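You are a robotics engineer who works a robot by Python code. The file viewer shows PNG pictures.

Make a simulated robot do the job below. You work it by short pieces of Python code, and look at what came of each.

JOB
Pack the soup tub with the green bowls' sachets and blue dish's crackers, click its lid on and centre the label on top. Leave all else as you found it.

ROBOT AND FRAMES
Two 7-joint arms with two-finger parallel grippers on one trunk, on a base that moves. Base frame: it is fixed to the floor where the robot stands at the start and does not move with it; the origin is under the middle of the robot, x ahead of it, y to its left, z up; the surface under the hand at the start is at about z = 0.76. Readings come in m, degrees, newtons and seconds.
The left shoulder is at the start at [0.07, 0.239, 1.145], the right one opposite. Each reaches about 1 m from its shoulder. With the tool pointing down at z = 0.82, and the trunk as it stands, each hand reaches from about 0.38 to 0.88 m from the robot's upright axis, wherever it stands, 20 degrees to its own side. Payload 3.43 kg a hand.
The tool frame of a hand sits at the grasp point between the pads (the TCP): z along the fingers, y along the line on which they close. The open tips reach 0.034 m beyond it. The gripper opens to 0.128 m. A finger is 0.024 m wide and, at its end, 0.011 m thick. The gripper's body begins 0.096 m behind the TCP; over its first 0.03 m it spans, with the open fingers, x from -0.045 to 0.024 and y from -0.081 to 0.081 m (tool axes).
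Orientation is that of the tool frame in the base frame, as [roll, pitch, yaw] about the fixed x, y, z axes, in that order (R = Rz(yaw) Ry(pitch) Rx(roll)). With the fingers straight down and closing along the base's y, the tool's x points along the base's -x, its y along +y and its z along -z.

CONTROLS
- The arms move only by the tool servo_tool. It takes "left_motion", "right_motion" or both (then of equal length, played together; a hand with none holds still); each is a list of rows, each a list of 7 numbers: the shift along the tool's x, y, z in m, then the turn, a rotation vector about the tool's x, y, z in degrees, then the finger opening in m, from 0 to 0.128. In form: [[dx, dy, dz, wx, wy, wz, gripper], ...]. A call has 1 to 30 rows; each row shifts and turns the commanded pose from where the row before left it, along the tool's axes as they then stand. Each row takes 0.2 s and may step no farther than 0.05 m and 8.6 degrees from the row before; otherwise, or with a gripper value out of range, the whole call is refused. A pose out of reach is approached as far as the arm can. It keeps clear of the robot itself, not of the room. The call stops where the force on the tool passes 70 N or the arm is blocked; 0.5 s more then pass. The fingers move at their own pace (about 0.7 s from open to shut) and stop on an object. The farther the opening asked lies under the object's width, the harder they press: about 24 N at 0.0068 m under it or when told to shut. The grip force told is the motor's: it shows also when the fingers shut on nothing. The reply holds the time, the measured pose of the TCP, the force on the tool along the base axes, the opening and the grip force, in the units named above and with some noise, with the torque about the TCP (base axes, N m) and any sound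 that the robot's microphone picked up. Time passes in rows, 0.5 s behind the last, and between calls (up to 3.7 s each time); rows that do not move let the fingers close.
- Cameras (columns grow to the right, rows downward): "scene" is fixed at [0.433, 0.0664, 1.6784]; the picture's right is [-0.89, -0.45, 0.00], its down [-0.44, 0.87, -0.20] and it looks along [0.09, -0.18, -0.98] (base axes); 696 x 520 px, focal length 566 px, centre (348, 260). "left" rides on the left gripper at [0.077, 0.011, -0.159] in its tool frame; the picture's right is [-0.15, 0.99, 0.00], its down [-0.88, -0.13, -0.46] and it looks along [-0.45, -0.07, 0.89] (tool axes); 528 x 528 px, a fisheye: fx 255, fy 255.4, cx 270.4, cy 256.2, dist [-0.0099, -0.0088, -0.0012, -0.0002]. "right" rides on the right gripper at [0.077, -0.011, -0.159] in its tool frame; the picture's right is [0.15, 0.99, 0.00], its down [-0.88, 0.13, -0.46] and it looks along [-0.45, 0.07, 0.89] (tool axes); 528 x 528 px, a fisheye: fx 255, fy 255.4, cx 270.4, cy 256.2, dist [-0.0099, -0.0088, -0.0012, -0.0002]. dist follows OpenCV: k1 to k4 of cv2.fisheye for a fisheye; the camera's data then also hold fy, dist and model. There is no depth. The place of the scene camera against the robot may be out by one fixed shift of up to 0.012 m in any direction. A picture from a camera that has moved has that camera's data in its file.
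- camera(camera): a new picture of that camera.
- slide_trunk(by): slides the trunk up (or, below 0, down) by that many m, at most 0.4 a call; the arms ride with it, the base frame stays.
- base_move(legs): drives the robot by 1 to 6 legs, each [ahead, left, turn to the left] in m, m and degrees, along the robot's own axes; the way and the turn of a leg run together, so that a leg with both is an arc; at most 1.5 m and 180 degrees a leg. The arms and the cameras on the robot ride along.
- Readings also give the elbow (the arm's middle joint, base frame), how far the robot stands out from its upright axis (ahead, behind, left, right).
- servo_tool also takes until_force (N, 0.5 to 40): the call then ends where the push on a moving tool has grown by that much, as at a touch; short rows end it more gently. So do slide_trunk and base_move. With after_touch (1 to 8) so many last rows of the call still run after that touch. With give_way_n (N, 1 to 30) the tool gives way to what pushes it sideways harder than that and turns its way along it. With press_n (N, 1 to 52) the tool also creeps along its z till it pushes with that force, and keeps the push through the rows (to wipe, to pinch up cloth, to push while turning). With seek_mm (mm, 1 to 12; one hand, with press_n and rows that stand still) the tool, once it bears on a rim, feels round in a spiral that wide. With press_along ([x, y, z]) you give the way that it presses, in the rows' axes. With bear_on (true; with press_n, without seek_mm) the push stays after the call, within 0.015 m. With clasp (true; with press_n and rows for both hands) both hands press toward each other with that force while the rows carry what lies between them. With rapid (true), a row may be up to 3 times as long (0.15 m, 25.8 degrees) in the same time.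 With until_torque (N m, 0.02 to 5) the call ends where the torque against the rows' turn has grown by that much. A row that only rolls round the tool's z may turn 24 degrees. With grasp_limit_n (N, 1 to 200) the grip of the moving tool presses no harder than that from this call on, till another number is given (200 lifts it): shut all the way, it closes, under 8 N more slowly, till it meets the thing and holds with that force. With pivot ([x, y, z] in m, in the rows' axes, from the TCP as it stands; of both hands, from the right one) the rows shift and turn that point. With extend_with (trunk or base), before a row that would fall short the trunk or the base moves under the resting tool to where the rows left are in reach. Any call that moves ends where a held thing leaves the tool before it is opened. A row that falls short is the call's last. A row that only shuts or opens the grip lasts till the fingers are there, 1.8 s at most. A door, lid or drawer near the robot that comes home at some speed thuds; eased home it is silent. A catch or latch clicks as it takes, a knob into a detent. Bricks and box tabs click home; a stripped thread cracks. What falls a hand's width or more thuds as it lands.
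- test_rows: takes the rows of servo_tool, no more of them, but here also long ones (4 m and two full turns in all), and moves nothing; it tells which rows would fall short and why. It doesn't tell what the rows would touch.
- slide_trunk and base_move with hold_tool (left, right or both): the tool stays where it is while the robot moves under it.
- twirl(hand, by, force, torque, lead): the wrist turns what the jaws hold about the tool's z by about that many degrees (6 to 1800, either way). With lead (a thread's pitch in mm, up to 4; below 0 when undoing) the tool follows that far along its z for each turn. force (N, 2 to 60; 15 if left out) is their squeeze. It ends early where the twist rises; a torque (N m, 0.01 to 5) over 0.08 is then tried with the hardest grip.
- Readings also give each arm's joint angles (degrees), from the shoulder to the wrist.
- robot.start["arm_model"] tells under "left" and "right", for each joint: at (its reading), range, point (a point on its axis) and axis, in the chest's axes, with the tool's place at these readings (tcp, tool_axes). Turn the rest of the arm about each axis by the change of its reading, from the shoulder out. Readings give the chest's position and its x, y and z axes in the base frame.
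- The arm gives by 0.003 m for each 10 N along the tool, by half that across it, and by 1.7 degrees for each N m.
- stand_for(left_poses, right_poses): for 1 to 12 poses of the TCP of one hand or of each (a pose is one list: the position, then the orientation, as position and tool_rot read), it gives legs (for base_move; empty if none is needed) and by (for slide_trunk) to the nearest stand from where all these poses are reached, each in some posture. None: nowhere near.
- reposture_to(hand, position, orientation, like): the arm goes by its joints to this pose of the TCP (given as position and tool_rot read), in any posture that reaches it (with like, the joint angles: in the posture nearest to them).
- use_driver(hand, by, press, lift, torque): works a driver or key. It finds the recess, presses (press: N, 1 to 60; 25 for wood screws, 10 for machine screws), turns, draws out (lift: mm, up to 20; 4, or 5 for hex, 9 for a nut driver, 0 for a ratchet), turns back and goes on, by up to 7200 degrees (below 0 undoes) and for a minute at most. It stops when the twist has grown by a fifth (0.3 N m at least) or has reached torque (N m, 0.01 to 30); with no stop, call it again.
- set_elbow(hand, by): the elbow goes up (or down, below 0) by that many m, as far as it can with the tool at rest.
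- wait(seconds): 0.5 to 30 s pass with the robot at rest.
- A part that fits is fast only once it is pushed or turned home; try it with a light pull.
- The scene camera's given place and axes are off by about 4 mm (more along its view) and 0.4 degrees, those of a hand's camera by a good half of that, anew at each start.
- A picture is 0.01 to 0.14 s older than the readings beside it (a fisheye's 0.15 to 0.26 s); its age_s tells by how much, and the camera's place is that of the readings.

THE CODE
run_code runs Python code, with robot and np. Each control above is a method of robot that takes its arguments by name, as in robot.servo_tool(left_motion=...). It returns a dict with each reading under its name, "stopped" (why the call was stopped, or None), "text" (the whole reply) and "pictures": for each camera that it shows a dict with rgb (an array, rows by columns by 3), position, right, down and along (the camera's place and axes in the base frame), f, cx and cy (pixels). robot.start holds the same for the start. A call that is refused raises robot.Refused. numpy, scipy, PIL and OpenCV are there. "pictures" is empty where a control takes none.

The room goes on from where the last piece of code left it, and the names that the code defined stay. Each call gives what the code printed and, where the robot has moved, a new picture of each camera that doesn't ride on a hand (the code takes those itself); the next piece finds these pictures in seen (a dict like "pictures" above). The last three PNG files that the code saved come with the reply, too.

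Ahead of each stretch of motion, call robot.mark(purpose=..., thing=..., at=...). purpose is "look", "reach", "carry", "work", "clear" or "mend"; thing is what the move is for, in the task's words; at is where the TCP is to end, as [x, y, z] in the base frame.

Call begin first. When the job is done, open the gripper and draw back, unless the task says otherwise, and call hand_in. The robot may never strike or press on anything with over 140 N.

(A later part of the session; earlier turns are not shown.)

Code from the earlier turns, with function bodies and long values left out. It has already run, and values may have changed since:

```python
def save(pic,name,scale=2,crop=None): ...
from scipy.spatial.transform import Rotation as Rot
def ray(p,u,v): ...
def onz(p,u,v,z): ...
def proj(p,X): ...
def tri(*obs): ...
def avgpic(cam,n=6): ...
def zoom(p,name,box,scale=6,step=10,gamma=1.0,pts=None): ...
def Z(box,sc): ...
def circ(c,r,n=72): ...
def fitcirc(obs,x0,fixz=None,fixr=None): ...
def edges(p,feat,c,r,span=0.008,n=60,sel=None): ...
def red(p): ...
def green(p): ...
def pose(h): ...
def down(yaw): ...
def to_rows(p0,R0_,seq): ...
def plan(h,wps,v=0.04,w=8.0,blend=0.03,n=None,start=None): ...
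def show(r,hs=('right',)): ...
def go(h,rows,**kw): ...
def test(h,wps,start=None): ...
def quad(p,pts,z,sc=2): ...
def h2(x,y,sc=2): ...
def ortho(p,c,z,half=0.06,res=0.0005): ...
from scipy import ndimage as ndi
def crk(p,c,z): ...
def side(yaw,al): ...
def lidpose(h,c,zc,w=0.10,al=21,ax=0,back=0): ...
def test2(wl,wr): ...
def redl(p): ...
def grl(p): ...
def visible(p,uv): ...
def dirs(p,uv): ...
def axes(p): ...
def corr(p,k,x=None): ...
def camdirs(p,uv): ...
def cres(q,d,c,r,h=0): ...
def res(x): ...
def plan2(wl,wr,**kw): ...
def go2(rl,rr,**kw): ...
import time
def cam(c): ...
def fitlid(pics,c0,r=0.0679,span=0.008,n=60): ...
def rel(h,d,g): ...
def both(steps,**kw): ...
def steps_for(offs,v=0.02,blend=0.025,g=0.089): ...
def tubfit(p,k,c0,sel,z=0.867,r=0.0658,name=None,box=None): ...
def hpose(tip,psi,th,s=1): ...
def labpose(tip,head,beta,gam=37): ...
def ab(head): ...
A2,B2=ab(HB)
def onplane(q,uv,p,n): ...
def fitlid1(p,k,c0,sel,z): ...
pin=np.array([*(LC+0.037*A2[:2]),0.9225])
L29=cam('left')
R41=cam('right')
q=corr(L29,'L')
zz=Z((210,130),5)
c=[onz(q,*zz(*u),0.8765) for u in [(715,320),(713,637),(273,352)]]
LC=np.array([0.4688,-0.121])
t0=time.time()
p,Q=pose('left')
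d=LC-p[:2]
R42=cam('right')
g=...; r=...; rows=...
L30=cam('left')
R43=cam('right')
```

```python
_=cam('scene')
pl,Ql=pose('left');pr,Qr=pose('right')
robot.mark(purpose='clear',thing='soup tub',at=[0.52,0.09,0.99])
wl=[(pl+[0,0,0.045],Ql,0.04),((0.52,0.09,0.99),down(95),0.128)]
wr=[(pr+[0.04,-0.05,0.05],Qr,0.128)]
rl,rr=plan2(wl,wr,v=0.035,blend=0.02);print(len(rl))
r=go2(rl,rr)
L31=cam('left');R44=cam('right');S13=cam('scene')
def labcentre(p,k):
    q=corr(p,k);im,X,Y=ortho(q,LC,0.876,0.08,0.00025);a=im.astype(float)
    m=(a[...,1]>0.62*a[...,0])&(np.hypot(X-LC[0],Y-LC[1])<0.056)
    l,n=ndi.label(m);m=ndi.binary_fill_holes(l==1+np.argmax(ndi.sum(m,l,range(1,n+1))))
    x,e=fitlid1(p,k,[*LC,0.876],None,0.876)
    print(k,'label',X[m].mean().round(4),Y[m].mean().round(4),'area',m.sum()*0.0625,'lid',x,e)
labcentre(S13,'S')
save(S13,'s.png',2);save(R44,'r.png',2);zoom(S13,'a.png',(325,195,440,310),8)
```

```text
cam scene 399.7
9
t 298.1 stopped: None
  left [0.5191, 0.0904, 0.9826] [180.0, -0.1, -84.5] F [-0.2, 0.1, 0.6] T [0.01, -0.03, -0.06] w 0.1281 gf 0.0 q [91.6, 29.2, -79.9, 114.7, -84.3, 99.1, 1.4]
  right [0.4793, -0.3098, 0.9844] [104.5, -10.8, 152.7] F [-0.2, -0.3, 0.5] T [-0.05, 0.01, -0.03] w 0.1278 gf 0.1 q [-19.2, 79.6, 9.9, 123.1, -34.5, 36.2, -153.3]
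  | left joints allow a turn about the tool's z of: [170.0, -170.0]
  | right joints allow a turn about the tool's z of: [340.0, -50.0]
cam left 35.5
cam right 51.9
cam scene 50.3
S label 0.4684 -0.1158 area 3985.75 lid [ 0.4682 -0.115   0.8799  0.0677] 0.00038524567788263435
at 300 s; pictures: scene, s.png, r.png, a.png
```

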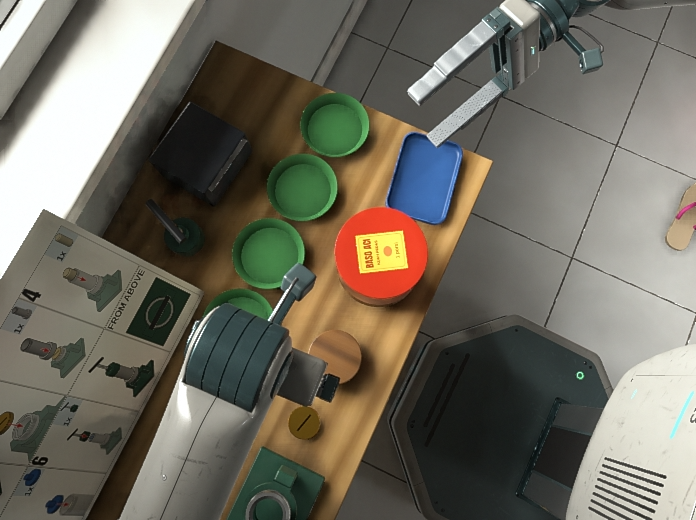

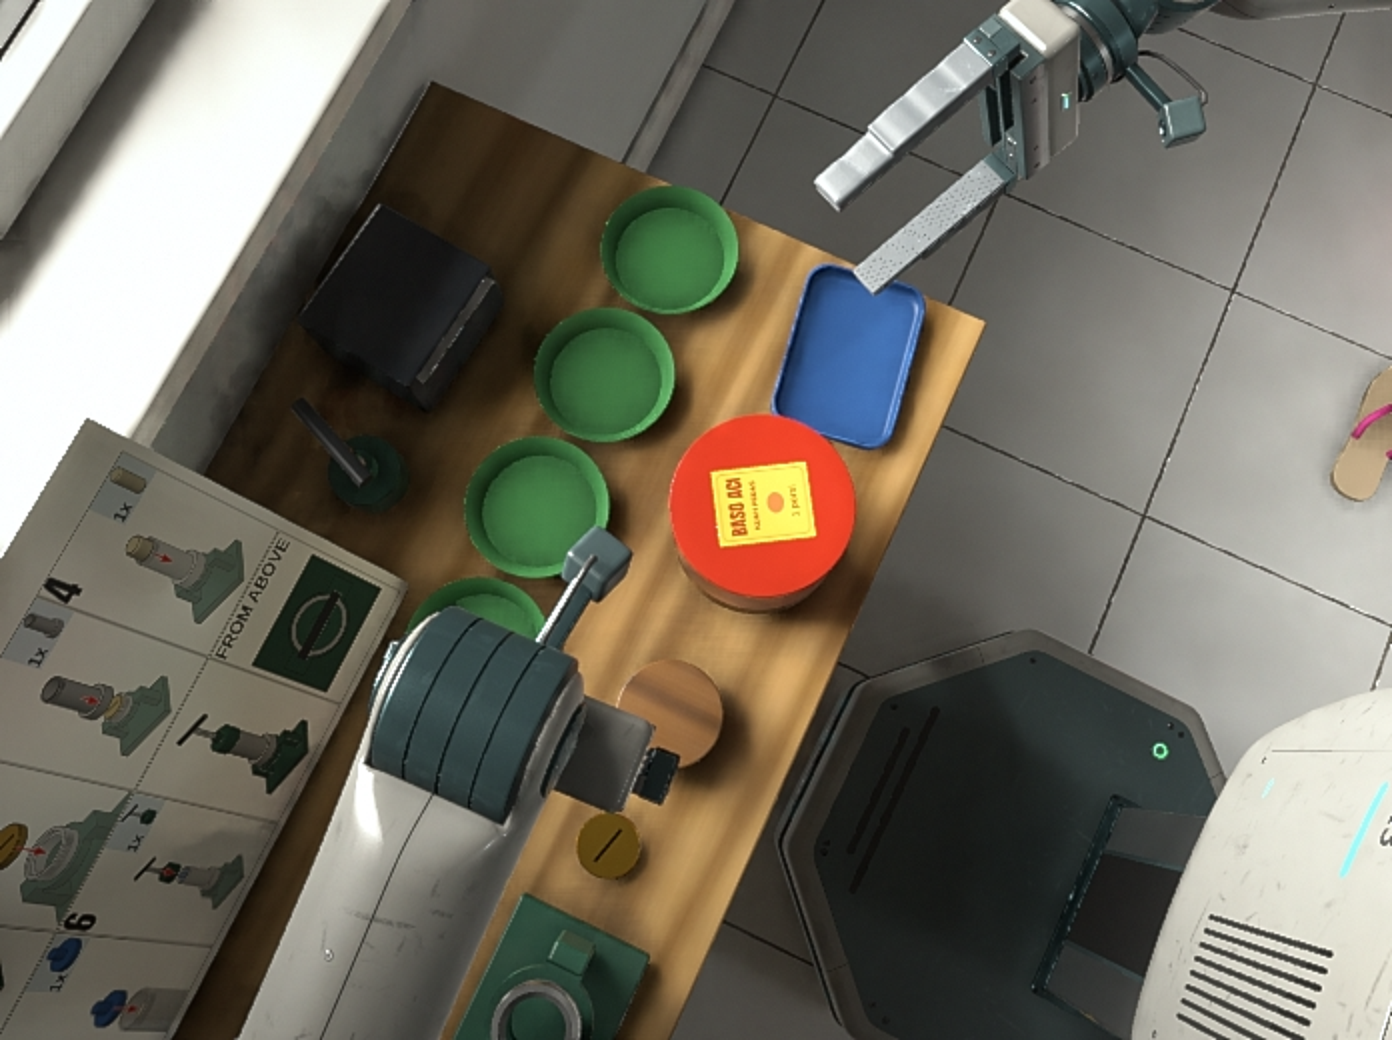

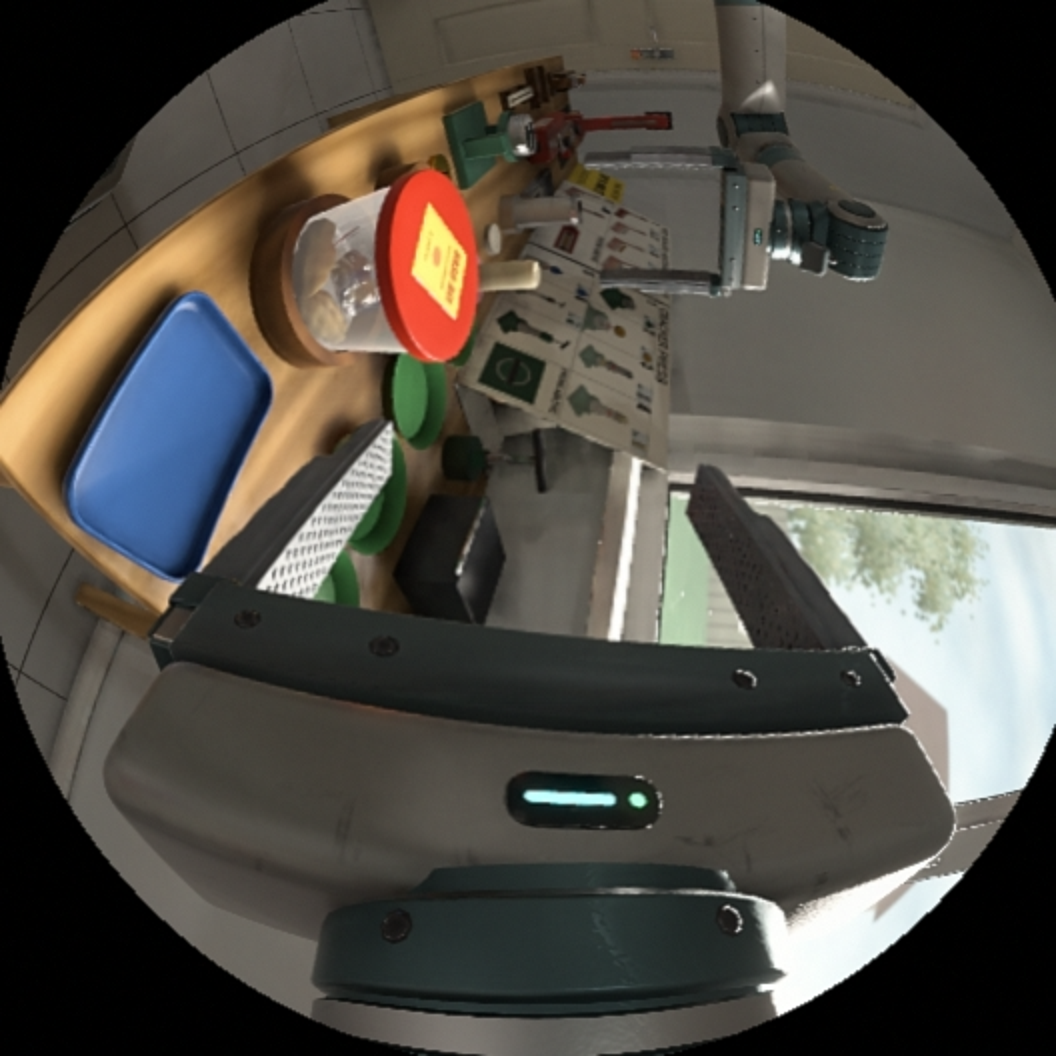

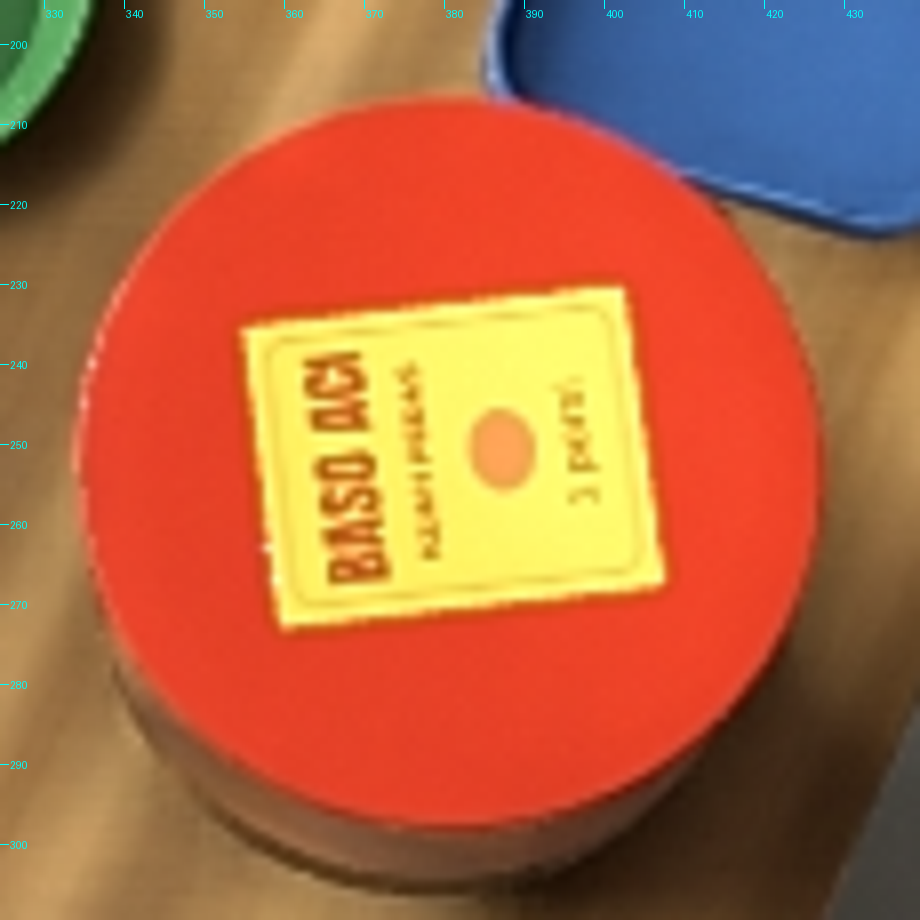

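```python
save(L31,'l.png',2);zoom(R44,'a.png',(115,70,255,195),8,gamma=0.7)
```

```text
at 300 s; pictures: l.png, a.png
```

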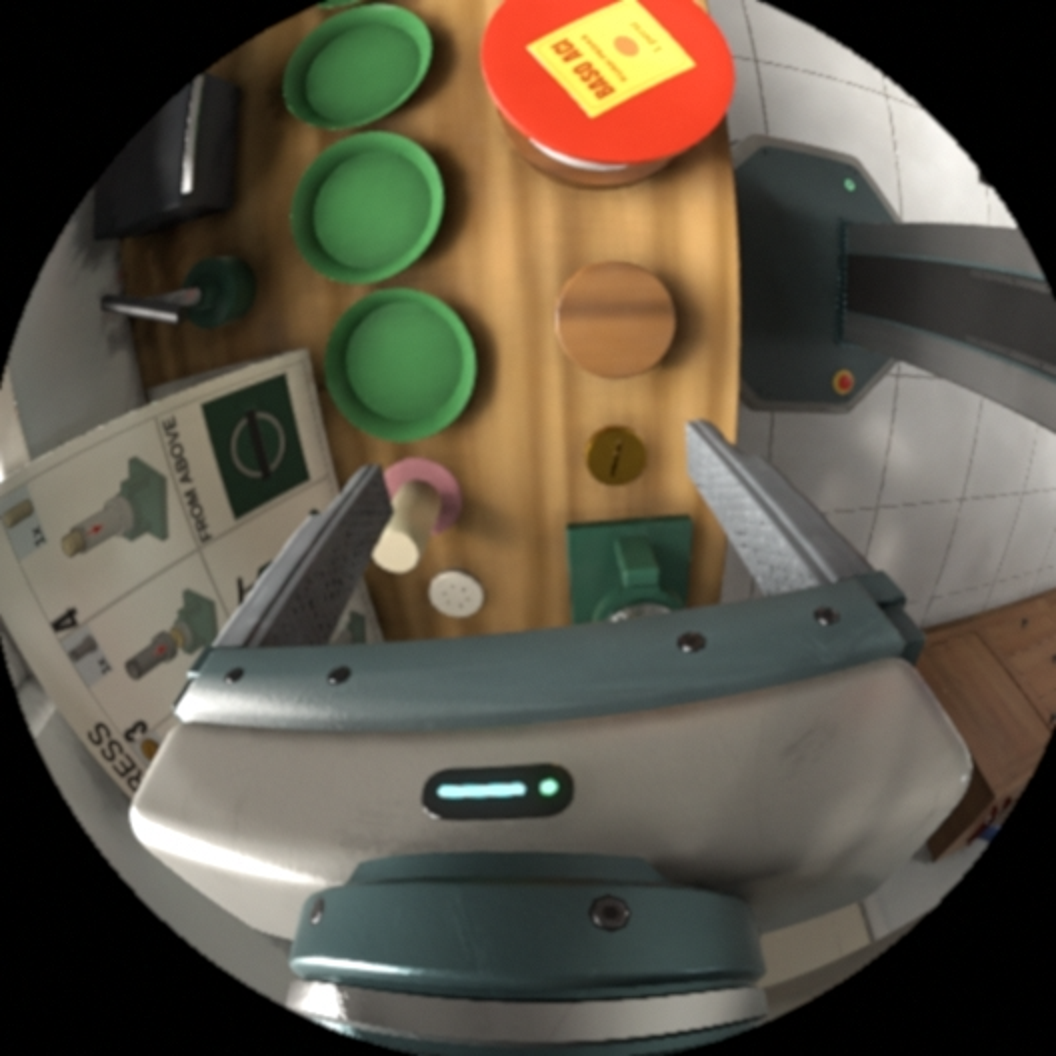

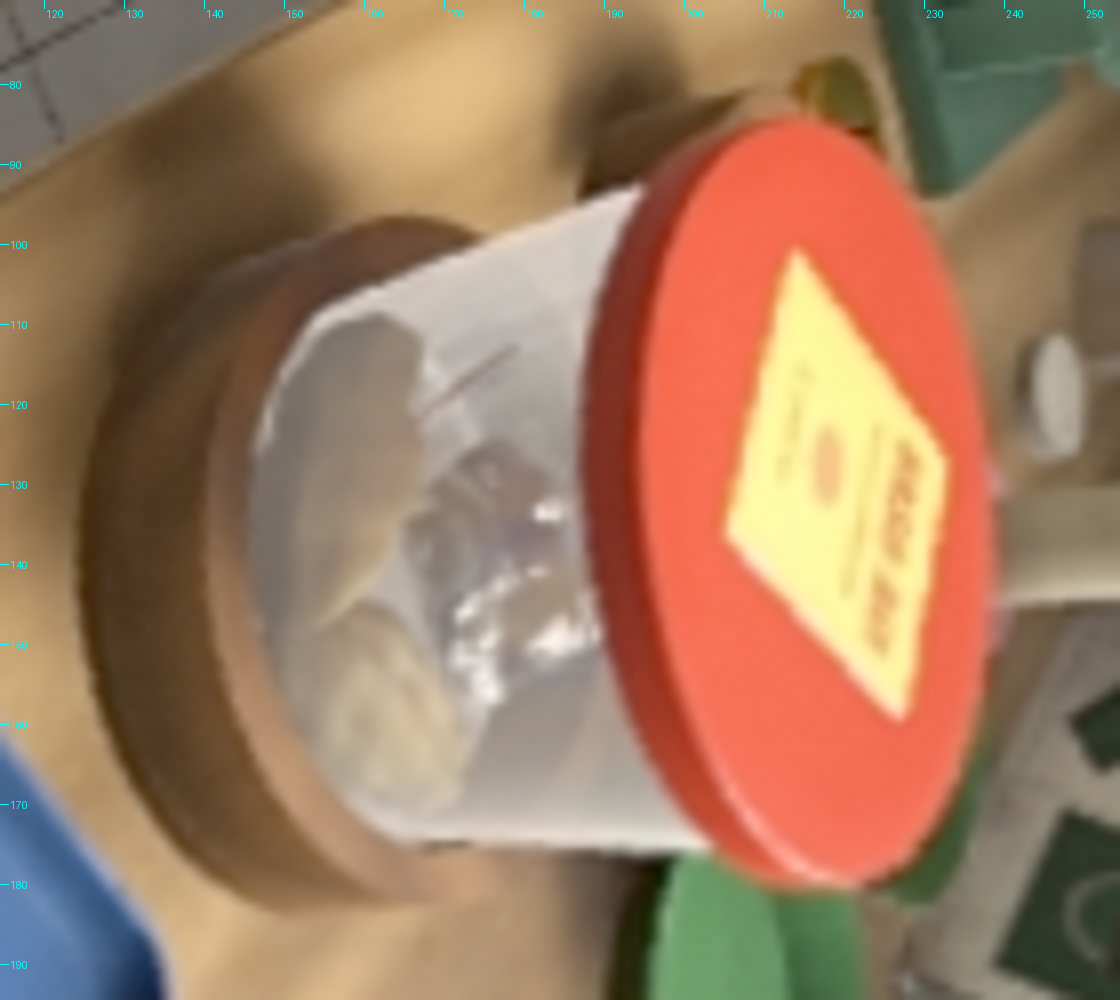

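Request:
hand_in()

```text
Handed in.
```

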